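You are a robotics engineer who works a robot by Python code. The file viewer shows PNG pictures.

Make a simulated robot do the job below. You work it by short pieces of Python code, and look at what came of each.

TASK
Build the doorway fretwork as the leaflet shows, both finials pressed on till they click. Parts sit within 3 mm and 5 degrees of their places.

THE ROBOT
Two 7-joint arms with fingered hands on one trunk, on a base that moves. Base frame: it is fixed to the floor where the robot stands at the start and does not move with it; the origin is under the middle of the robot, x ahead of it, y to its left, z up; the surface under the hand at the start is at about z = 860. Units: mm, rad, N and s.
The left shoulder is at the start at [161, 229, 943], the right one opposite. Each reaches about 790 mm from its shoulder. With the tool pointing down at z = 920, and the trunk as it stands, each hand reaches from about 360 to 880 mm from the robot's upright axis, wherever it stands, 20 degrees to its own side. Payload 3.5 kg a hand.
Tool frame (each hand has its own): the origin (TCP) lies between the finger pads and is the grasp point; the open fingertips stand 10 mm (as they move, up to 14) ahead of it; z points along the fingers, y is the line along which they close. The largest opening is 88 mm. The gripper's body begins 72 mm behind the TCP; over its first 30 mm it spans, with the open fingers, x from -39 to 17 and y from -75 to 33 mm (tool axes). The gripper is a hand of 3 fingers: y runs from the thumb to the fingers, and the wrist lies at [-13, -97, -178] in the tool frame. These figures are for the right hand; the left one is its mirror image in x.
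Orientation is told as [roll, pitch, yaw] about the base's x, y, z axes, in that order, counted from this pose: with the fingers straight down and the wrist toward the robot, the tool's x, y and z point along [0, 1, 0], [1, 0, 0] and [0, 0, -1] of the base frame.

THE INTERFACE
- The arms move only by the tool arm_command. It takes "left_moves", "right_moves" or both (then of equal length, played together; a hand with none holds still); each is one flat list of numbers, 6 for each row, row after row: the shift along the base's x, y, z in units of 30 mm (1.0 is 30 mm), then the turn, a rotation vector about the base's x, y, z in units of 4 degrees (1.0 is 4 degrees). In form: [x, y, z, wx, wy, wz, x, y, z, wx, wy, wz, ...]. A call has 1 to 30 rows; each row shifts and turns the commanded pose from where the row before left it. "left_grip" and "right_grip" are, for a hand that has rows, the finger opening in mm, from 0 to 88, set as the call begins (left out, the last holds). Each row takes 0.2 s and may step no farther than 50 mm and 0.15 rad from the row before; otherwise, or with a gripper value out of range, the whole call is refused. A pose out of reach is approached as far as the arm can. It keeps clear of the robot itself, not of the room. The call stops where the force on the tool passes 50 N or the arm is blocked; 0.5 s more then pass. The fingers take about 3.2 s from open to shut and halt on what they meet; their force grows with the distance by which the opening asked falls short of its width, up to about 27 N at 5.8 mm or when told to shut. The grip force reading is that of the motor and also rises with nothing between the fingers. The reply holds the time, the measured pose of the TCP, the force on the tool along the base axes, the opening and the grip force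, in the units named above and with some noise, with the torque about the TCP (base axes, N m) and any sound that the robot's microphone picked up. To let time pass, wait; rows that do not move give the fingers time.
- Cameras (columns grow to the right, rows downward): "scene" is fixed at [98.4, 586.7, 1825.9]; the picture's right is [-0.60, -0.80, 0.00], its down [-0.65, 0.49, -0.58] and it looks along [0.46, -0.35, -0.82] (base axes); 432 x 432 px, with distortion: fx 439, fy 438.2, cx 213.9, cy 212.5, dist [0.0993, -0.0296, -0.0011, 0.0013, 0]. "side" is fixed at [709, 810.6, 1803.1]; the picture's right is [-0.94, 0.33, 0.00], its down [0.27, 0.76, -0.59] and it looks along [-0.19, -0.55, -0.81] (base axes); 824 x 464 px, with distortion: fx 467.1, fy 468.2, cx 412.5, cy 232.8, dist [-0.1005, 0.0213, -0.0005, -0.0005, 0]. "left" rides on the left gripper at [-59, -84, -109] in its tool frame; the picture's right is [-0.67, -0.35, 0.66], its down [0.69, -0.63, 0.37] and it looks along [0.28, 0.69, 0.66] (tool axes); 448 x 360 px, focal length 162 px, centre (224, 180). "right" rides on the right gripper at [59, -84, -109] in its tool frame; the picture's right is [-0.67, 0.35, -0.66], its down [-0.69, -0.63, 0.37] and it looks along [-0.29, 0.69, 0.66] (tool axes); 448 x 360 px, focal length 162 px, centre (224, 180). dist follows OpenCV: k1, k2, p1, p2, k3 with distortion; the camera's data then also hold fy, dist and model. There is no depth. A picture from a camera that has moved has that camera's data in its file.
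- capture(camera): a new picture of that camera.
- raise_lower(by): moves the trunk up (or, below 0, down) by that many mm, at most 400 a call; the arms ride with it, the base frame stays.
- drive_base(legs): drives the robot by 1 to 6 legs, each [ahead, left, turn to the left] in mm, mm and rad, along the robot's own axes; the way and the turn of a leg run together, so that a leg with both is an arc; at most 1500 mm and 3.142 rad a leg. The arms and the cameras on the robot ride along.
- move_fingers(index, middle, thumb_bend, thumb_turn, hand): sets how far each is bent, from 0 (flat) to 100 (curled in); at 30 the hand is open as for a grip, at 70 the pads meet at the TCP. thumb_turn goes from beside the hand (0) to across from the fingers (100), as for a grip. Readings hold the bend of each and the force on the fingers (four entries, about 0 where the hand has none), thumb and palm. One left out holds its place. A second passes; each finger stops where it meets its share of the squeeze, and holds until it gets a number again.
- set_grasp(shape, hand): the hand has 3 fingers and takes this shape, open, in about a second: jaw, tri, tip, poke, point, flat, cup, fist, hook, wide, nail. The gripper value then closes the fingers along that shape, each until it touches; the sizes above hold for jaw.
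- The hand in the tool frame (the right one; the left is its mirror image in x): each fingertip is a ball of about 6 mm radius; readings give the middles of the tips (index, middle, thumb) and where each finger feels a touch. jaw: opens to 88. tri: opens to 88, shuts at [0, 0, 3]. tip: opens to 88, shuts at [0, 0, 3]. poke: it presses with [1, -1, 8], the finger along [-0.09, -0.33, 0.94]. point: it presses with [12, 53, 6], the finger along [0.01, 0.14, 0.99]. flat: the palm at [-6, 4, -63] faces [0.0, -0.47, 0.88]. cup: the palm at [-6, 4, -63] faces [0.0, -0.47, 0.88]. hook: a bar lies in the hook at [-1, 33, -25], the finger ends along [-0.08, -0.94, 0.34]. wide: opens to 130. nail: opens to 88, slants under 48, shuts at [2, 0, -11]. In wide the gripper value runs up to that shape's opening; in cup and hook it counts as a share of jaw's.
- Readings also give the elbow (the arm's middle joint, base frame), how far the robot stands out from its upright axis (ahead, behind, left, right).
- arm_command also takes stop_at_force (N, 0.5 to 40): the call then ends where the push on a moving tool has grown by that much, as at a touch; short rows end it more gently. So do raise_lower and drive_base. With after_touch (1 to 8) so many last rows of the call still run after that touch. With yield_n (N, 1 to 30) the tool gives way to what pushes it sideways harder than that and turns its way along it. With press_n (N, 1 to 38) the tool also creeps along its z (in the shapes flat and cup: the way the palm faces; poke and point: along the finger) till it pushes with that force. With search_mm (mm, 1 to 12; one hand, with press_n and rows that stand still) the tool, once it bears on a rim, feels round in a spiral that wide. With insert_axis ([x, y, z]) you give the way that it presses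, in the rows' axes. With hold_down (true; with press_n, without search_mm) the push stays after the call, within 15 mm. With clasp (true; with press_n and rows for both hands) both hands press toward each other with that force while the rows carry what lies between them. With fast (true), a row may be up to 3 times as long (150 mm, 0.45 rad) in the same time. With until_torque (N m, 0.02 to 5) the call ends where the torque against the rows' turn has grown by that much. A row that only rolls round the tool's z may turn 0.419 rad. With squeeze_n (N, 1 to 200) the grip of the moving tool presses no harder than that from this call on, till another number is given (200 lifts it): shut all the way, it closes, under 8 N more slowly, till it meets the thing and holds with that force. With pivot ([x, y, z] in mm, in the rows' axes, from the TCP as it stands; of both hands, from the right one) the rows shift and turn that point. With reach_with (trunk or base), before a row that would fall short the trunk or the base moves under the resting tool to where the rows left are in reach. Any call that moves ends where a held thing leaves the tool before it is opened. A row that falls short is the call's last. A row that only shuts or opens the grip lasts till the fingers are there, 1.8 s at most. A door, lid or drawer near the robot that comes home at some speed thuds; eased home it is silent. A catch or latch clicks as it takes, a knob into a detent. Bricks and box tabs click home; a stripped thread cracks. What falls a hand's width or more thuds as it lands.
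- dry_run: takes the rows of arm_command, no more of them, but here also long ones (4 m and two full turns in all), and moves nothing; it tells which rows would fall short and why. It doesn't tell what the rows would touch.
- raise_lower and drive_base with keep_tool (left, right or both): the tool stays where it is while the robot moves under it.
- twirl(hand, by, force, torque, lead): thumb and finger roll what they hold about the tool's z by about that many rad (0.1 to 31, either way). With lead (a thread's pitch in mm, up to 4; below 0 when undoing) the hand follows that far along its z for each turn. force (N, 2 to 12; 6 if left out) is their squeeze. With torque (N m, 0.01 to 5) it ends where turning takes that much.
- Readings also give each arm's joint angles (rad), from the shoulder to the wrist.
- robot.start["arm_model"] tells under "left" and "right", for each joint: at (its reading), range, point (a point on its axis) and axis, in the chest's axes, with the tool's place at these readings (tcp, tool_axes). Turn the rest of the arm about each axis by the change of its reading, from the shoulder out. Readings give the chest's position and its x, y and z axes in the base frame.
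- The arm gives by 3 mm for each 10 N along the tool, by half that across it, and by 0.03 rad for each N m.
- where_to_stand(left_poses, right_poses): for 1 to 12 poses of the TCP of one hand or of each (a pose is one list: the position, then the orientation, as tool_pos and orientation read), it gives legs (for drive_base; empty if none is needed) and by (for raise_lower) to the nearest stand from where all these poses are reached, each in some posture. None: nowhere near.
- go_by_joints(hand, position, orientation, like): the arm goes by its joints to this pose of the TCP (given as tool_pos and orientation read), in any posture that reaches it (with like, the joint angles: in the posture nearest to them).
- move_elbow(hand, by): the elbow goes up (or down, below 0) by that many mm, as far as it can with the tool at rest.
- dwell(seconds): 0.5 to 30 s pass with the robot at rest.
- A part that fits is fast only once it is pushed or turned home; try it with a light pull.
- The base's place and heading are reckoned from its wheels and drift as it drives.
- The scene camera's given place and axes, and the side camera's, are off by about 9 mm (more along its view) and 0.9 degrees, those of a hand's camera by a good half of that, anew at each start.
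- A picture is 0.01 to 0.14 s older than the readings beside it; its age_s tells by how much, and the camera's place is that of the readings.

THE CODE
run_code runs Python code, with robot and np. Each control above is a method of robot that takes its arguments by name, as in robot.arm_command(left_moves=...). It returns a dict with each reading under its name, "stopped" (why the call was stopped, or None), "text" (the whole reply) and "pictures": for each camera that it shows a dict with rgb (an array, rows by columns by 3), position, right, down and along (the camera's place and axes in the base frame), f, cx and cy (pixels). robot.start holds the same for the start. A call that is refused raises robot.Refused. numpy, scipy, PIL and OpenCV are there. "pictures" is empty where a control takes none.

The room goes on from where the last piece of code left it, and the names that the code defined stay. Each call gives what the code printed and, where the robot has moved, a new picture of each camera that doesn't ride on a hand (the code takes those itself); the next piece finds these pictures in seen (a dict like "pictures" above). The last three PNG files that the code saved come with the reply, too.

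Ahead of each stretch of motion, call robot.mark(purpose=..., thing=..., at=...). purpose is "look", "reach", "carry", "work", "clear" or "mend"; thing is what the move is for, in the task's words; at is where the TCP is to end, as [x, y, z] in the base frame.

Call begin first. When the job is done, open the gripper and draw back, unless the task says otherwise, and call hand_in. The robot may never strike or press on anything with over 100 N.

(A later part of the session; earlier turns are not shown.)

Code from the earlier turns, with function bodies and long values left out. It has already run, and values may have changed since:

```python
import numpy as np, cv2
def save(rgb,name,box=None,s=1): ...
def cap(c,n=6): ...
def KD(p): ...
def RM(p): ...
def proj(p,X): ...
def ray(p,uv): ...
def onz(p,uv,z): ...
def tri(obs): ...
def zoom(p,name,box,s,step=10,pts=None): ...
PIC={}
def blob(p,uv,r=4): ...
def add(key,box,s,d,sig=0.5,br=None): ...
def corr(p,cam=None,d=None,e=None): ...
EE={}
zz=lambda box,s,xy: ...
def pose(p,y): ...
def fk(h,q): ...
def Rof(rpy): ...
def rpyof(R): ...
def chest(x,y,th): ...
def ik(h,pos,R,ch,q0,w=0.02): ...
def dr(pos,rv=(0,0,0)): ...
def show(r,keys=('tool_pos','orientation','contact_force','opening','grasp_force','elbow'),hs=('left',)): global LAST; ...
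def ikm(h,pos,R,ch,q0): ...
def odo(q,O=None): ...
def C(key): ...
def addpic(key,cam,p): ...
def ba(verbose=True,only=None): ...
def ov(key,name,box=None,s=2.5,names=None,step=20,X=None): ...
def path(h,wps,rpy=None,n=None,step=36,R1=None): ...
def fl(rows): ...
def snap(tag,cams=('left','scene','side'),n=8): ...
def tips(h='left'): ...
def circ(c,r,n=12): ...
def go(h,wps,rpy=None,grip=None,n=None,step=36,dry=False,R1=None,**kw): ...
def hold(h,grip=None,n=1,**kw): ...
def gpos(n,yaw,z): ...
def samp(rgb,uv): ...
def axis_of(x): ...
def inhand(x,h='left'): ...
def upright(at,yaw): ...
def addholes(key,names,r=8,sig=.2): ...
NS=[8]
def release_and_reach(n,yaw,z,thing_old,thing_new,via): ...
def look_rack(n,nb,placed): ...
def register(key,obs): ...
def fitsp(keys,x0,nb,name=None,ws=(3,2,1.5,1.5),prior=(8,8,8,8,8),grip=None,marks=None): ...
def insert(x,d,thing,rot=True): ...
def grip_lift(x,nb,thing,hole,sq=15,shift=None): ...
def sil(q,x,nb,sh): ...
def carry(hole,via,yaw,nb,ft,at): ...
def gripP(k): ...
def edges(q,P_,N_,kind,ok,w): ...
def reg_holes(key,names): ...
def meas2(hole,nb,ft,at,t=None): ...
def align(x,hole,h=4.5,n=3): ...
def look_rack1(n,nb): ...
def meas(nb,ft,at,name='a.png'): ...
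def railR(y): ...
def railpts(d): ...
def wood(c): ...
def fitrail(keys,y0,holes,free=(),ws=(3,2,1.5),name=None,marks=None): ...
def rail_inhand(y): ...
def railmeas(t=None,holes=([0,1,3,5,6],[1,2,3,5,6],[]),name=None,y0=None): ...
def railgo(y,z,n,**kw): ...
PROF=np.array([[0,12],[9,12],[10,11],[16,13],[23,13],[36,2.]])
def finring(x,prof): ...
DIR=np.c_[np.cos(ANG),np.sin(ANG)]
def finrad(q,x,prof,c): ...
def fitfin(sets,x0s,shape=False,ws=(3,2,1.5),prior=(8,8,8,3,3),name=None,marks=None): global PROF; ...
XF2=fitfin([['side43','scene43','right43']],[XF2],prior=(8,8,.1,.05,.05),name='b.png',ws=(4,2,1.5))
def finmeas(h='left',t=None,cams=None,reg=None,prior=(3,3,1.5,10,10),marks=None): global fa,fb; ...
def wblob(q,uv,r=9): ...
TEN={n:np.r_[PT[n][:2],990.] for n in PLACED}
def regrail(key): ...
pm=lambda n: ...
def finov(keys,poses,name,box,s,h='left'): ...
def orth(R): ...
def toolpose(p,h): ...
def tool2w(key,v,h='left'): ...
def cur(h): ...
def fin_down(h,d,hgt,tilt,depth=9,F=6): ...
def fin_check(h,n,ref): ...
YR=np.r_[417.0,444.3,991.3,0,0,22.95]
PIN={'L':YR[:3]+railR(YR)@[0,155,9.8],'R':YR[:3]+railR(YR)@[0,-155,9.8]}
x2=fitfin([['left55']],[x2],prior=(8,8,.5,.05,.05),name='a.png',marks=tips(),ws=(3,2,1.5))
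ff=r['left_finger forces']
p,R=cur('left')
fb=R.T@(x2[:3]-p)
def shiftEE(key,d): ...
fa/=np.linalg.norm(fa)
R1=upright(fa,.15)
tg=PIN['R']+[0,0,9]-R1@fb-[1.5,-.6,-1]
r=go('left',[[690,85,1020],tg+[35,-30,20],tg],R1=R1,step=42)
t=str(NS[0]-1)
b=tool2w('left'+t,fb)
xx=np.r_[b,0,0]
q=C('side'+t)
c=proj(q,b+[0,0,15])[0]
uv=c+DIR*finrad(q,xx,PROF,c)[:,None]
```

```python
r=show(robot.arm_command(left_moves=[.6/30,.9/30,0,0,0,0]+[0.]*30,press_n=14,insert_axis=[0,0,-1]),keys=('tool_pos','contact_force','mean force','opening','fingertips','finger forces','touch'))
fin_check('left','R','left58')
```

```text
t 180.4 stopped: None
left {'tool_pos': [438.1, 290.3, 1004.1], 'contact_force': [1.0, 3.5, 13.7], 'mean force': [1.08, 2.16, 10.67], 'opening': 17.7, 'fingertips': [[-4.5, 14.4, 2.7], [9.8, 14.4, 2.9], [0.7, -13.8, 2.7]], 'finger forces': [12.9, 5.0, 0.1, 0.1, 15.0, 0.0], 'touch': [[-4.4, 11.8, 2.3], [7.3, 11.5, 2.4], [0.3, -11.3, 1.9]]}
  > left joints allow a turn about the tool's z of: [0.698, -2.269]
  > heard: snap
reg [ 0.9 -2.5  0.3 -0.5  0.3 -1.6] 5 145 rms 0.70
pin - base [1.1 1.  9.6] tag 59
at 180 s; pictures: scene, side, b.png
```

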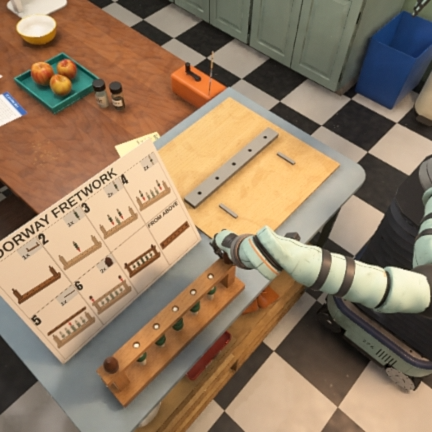

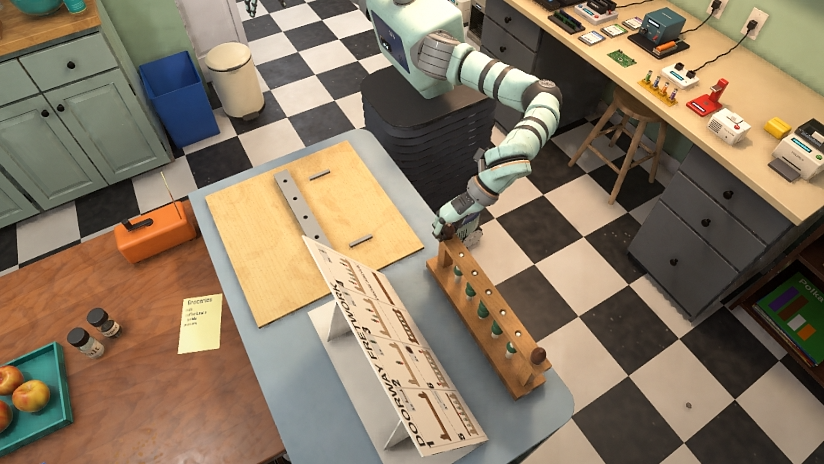

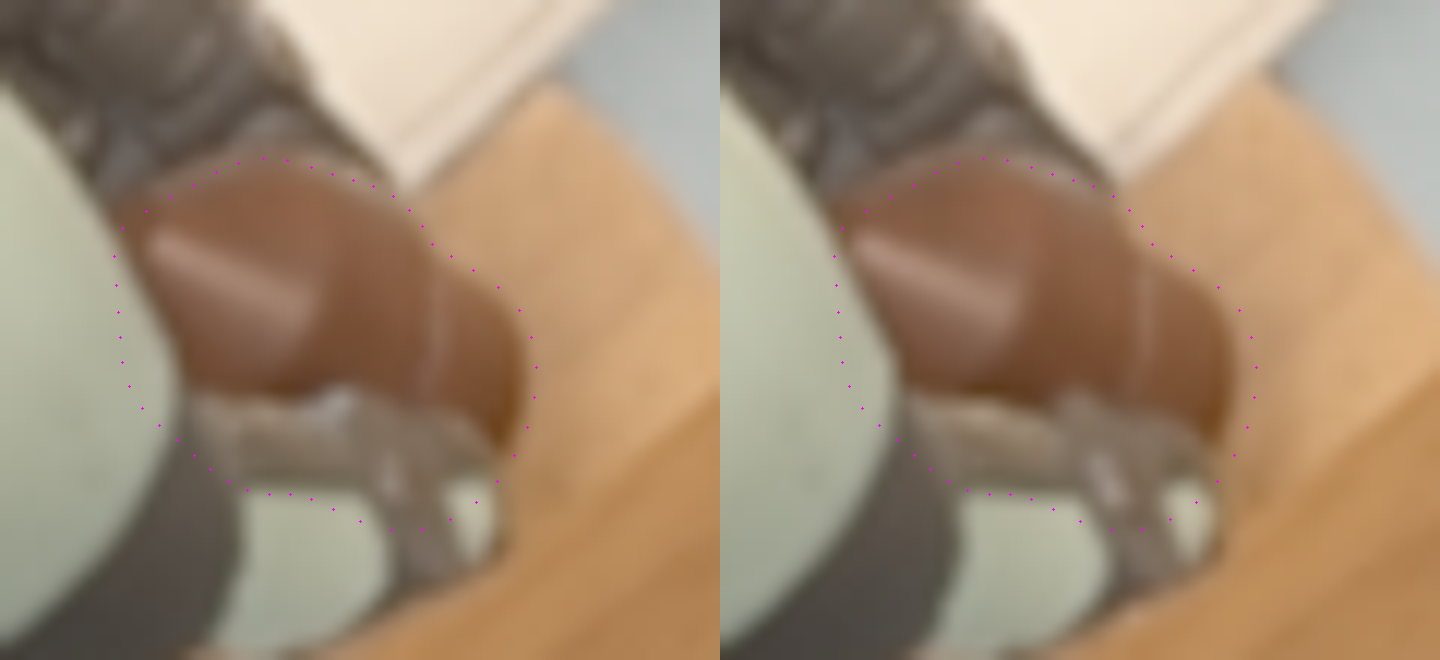

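```python
for dz in (3,2,2,1.5):
    r=show(robot.arm_command(left_moves=[0,0,dz/30,0,0,0]+[0.]*12),keys=('tool_pos','contact_force','mean force','finger forces'))
    if min(r['left_mean force'][2],r['left_contact_force'][2])<-2.2: break
```

```text
t 181.1 stopped: None
left {'tool_pos': [437.7, 289.9, 1004.3], 'contact_force': [1.0, 2.2, 7.0], 'mean force': [0.75, 1.36, 7.77], 'finger forces': [12.5, 4.1, 0.0, 0.2, 14.1, 0.0]}
  > left joints allow a turn about the tool's z of: [0.698, -2.269]
t 181.8 stopped: None
left {'tool_pos': [437.6, 290.2, 1004.7], 'contact_force': [2.1, -0.3, 4.2], 'mean force': [1.58, -0.34, 3.82], 'finger forces': [12.4, 3.2, 0.1, 0.0, 13.6, 0.0]}
  > left joints allow a turn about the tool's z of: [0.698, -2.269]
t 182.5 stopped: None
left {'tool_pos': [437.6, 291.2, 1005.0], 'contact_force': [1.6, -2.1, 0.6], 'mean force': [1.57, -0.99, 1.75], 'finger forces': [12.7, 3.1, 0.1, 0.1, 13.3, 0.0]}
  > left joints allow a turn about the tool's z of: [0.698, -2.269]
t 183.2 stopped: None
left {'tool_pos': [436.9, 291.2, 1005.1], 'contact_force': [1.1, -2.0, -2.4], 'mean force': [0.91, -2.37, -2.3], 'finger forces': [12.5, 2.7, 0.1, 0.1, 14.1, 0.1]}
  > left joints allow a turn about the tool's z of: [0.698, -2.269]
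at 183 s; pictures: scene, side
```

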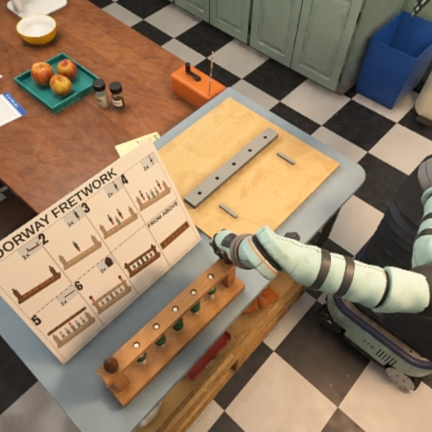

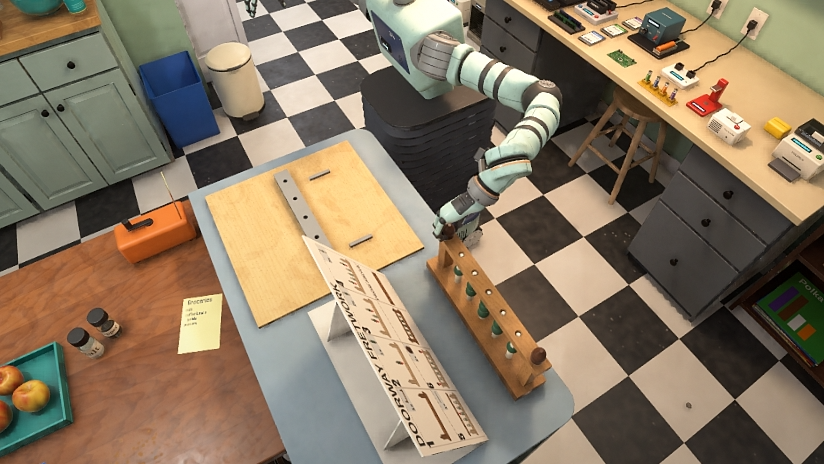

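```python
robot.mark(purpose='clear',thing='second finial',at=[480,140,1120])
r=show(robot.arm_command(left_moves=[0,0,-1/30,0,0,0]+[0.]*24,left_grip=48),keys=('tool_pos','contact_force','opening','finger forces'))
assert r['left_opening']>36
p,_=cur('left')
r=go('left',[p+[0,0,45],p+[8,-35,85],[480,140,1120]],[0,0,.15],grip=88,n=8)
snap('60',n=12)
yy=fitrail(['side60','scene60'],YR,[[],[]],ws=(3,2,1.5))
Y=np.r_[yy[:3],0,0,yy[5]]
for n,s in(('L',155),('R',-155)):
    P=Y[:3]+railR(Y)@[0,s,0]; x=fitfin([['side60','scene60']],[np.r_[P,0,0]],prior=(5,5,5,5,5)); print(n,'finial - place',x[:3]-P)
for (n,nb),s in zip([('H1',1),('H2',2),('H3',3),('H4',2),('H5',1)],(100,50,0,-50,-100)):
    P=Y[:3]+railR(Y)@[0,s,-61]; x=fitsp(['side60','scene60'],np.r_[P,0,0],nb,prior=(3,3,3,1,1),ws=(2,1.5)); print(n,x[:3]-P)
zoom(PIC['side60'],'a.png',(405,205,575,410),5.5,20)
zoom(PIC['scene60'],'b.png',(85,235,260,415),6,20)
zoom(PIC['left60'],'c.png',(120,200,340,360),5,20)
for n,k,uv in [('cNL','side60',None)]: pass
d=np.abs(PIC['side60']['rgb']-PIC['side0']['rgb']).mean(2); print('leaflet diff',d[300:440,390:430].mean(),'radio',d[170:260,115:185].mean())
```

```text
t 185.6 stopped: None
left {'tool_pos': [437.2, 291.5, 1005.2], 'contact_force': [-0.4, 0.2, -0.5], 'opening': 47.2, 'finger forces': [0.1, 0.0, 0.0, 0.1, 0.1, 0.1]}
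  > left joints allow a turn about the tool's z of: [0.698, -2.269]
t 187.8 stopped: None
left {'tool_pos': [481.0, 137.0, 1121.6], 'orientation': [0.004, -0.004, 0.148], 'contact_force': [0.1, -0.1, 0.1], 'opening': 81.8, 'grasp_force': 0.1, 'elbow': [136.1, 94.1, 1155.0]}
  > left joints allow a turn about the tool's z of: [0.698, -2.094]
  aim [ 480.  140. 1120.] err [ 1.  -3.   1.6]
rail [416.98, 444.11, 991.43, 0.26, 2.27, 22.46] sd [0.3 0.2 0.2 0.3 7.  0.1] [117, 86] rms 0.40
   side []
   scene []
fin [393.98, 597.92, 991.85, 0.25, -1.15] sd [0.2 0.2 0.3 1.2 1.2] [48, 48] rms 0.22
L finial - place [-0.6  0.4  0.4]
fin [438.94, 291.0, 990.92, 1.69, -5.42] sd [0.2 0.3 0.4 1.5 1.8] [31, 48] rms 0.20
R finial - place [-0.4  0.3 -0.5]
fit [402.34, 543.58, 930.88, 0.27, -0.67] sd [0.3 0.3 1.  0.9 0.8] n [21, 8] rms 0.48 foot [402.2 544.  871.4]
H1 [-0.2  0.5  0.5]
fit [409.94, 494.11, 929.87, 0.35, 1.43] sd [0.3 0.3 0.9 1.  1.4] n [18, 8] rms 0.35 foot [409.7 493.3 870.4]
H2 [ 0.2  0.5 -0.6]
fit [417.1, 444.71, 930.37, 0.33, -0.56] sd [0.3 0.3 0.7 0.9 1. ] n [21, 11] rms 0.15 foot [416.9 445.  870.9]
H3 [ 0.1  0.6 -0.1]
fit [423.85, 395.22, 930.34, 0.4, -0.35] sd [0.2 0.3 0.7 0.8 1. ] n [22, 7] rms 0.37 foot [423.6 395.4 870.8]
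H4 [-0.3  0.6 -0.1]
fit [430.98, 345.88, 930.39, -0.79, 1.26] sd [0.2 0.4 0.8 0.7 1. ] n [25, 8] rms 0.26 foot [431.5 345.1 870.9]
H5 [-0.4  0.7 -0. ]
leaflet diff 17.087562499999997 radio 4.596034391534392
at 188 s; pictures: scene, side, a.png, b.png, c.png
```

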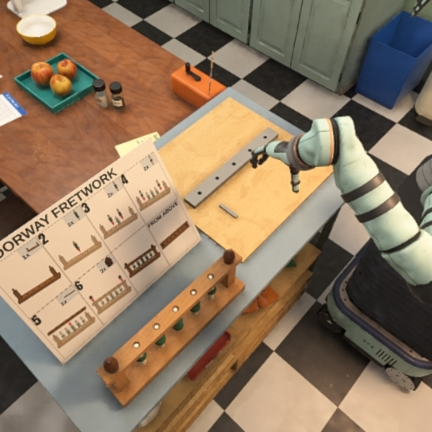

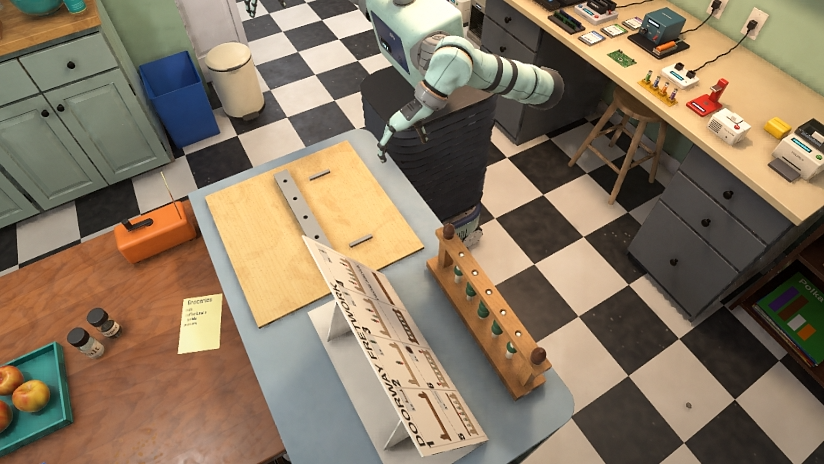

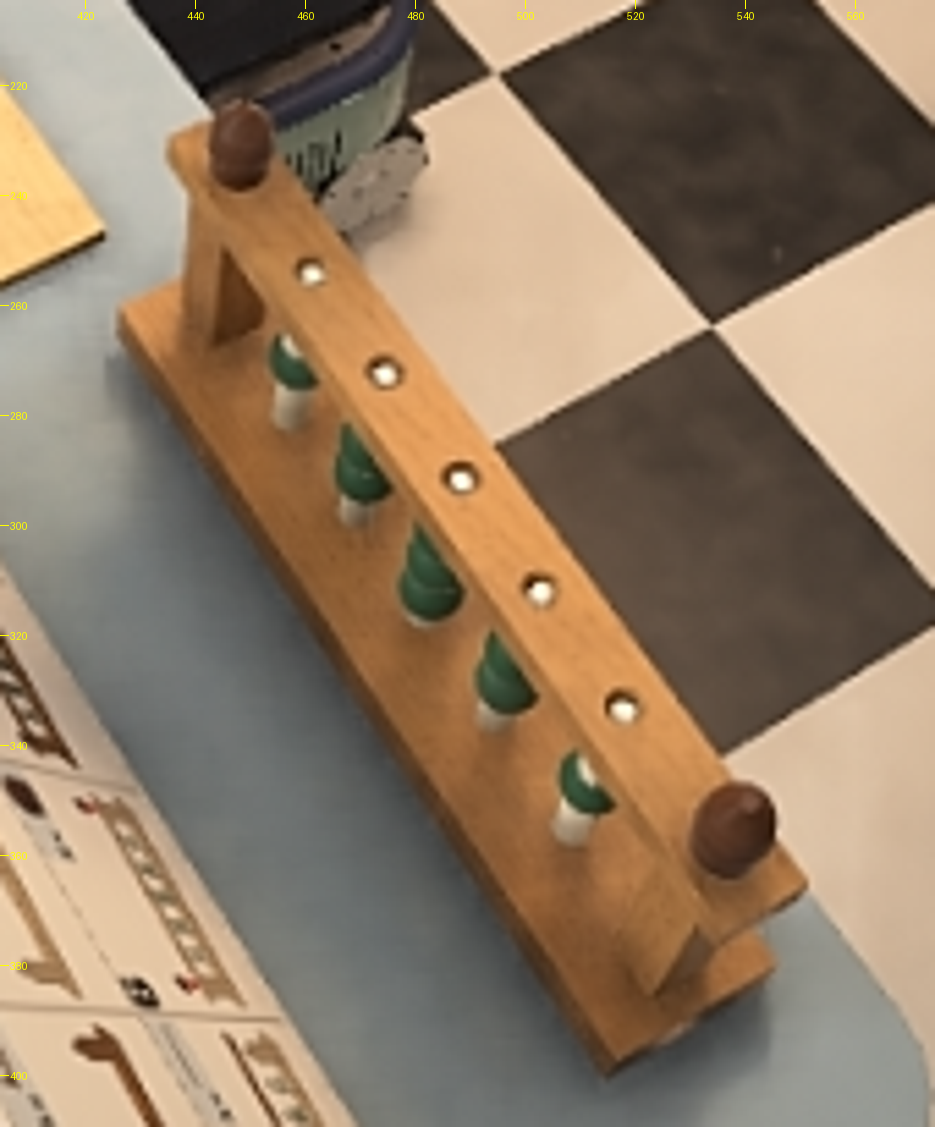

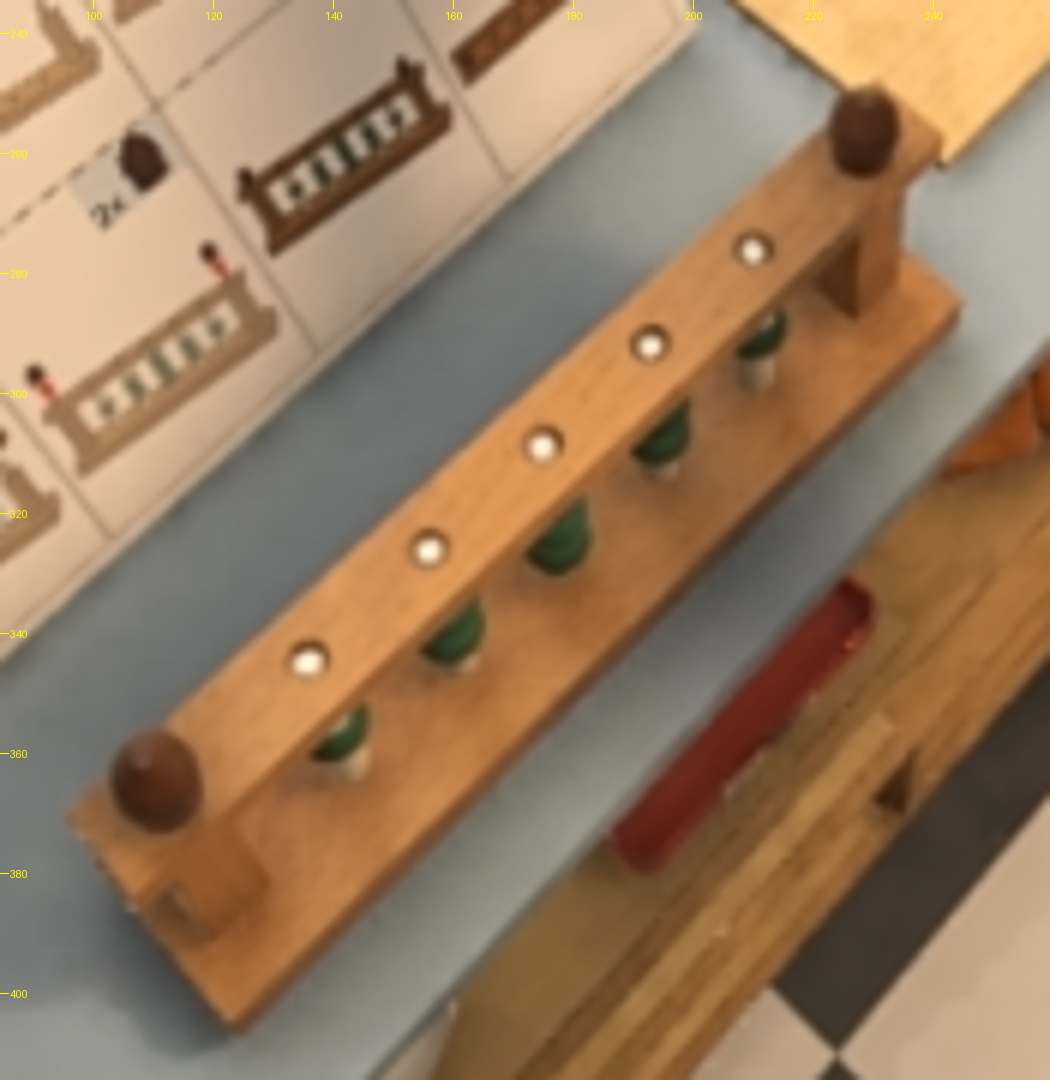

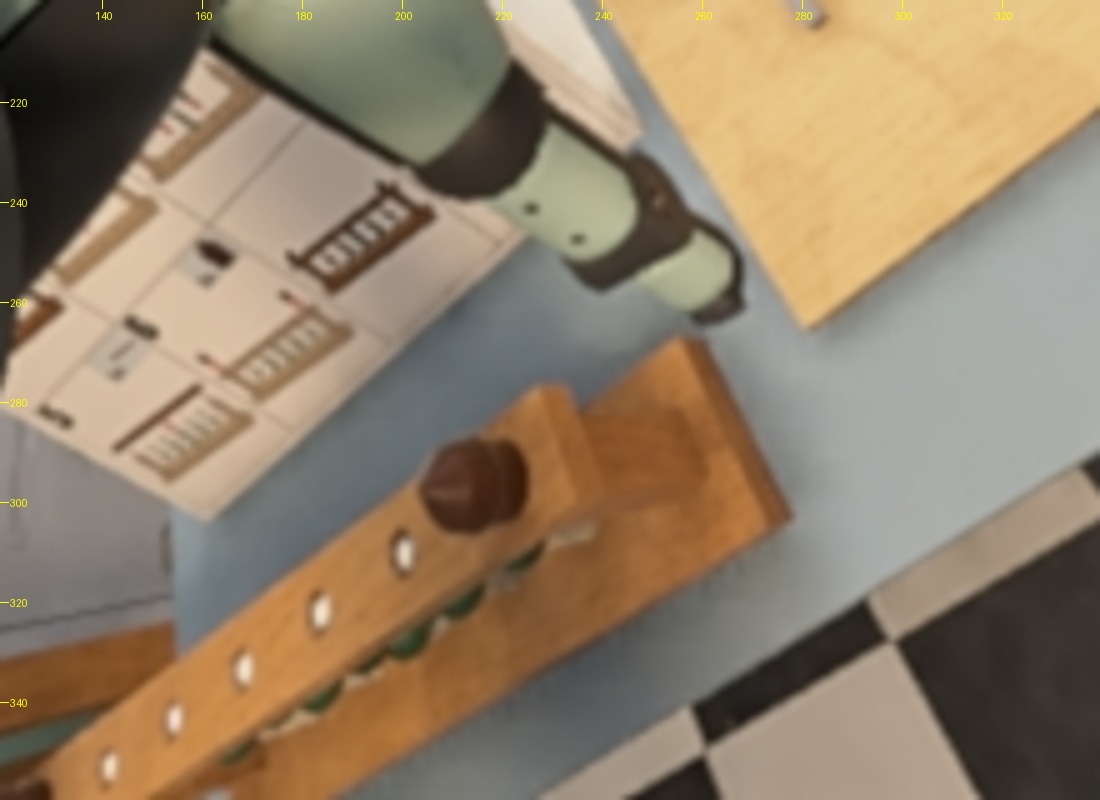

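```python
YR=Y.copy()
for n,s in zip(['H1','H2','H3','H4','H5'],(100,50,0,-50,-100)): TEN[n]=YR[:3]+railR(YR)@[0,s,-1.3]
regrail('left60'); P=Y[:3]+railR(Y)@[0,-155,0]
x=fitfin([['left60','scene60','side60']],[np.r_[P,0,0]],prior=(5,5,5,10,10),name='a.png',ws=(2,1.5,1.5)); print(x[:3]-P,np.degrees(np.hypot(*x[3:])/100))
x=fitfin([['left60','scene60']],[np.r_[P,0,0]],prior=(5,5,5,10,10),ws=(2,1.5,1.5)); print(x[:3]-P,np.degrees(np.hypot(*x[3:])/100))
```

```text
reg [-0.3 -0.3  2.5 -0.7 -0.5 -0.4] 2 124 rms 0.57
fin [439.08, 291.31, 992.43, -0.8, -3.32] sd [0.1 0.2 0.2 0.9 1.5] [48, 48, 31] rms 0.26
[-0.3  0.6  1. ] 1.956548148395101
fin [438.97, 291.07, 992.72, -0.81, -2.54] sd [0.2 0.2 0.2 1.  1.5] [48, 48] rms 0.23
[-0.4  0.3  1.3] 1.5277948675197186
at 188 s; pictures: a.png
```

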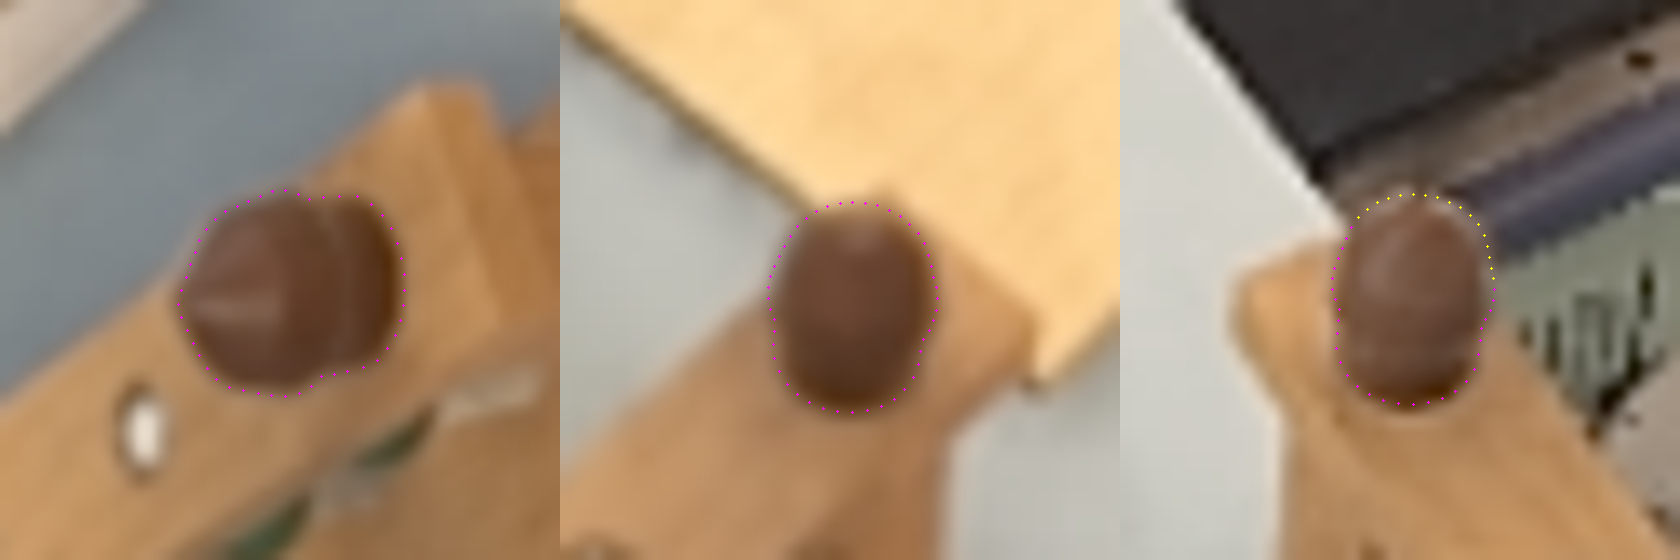

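Request:
hand_in()

```text
Handed in.
```

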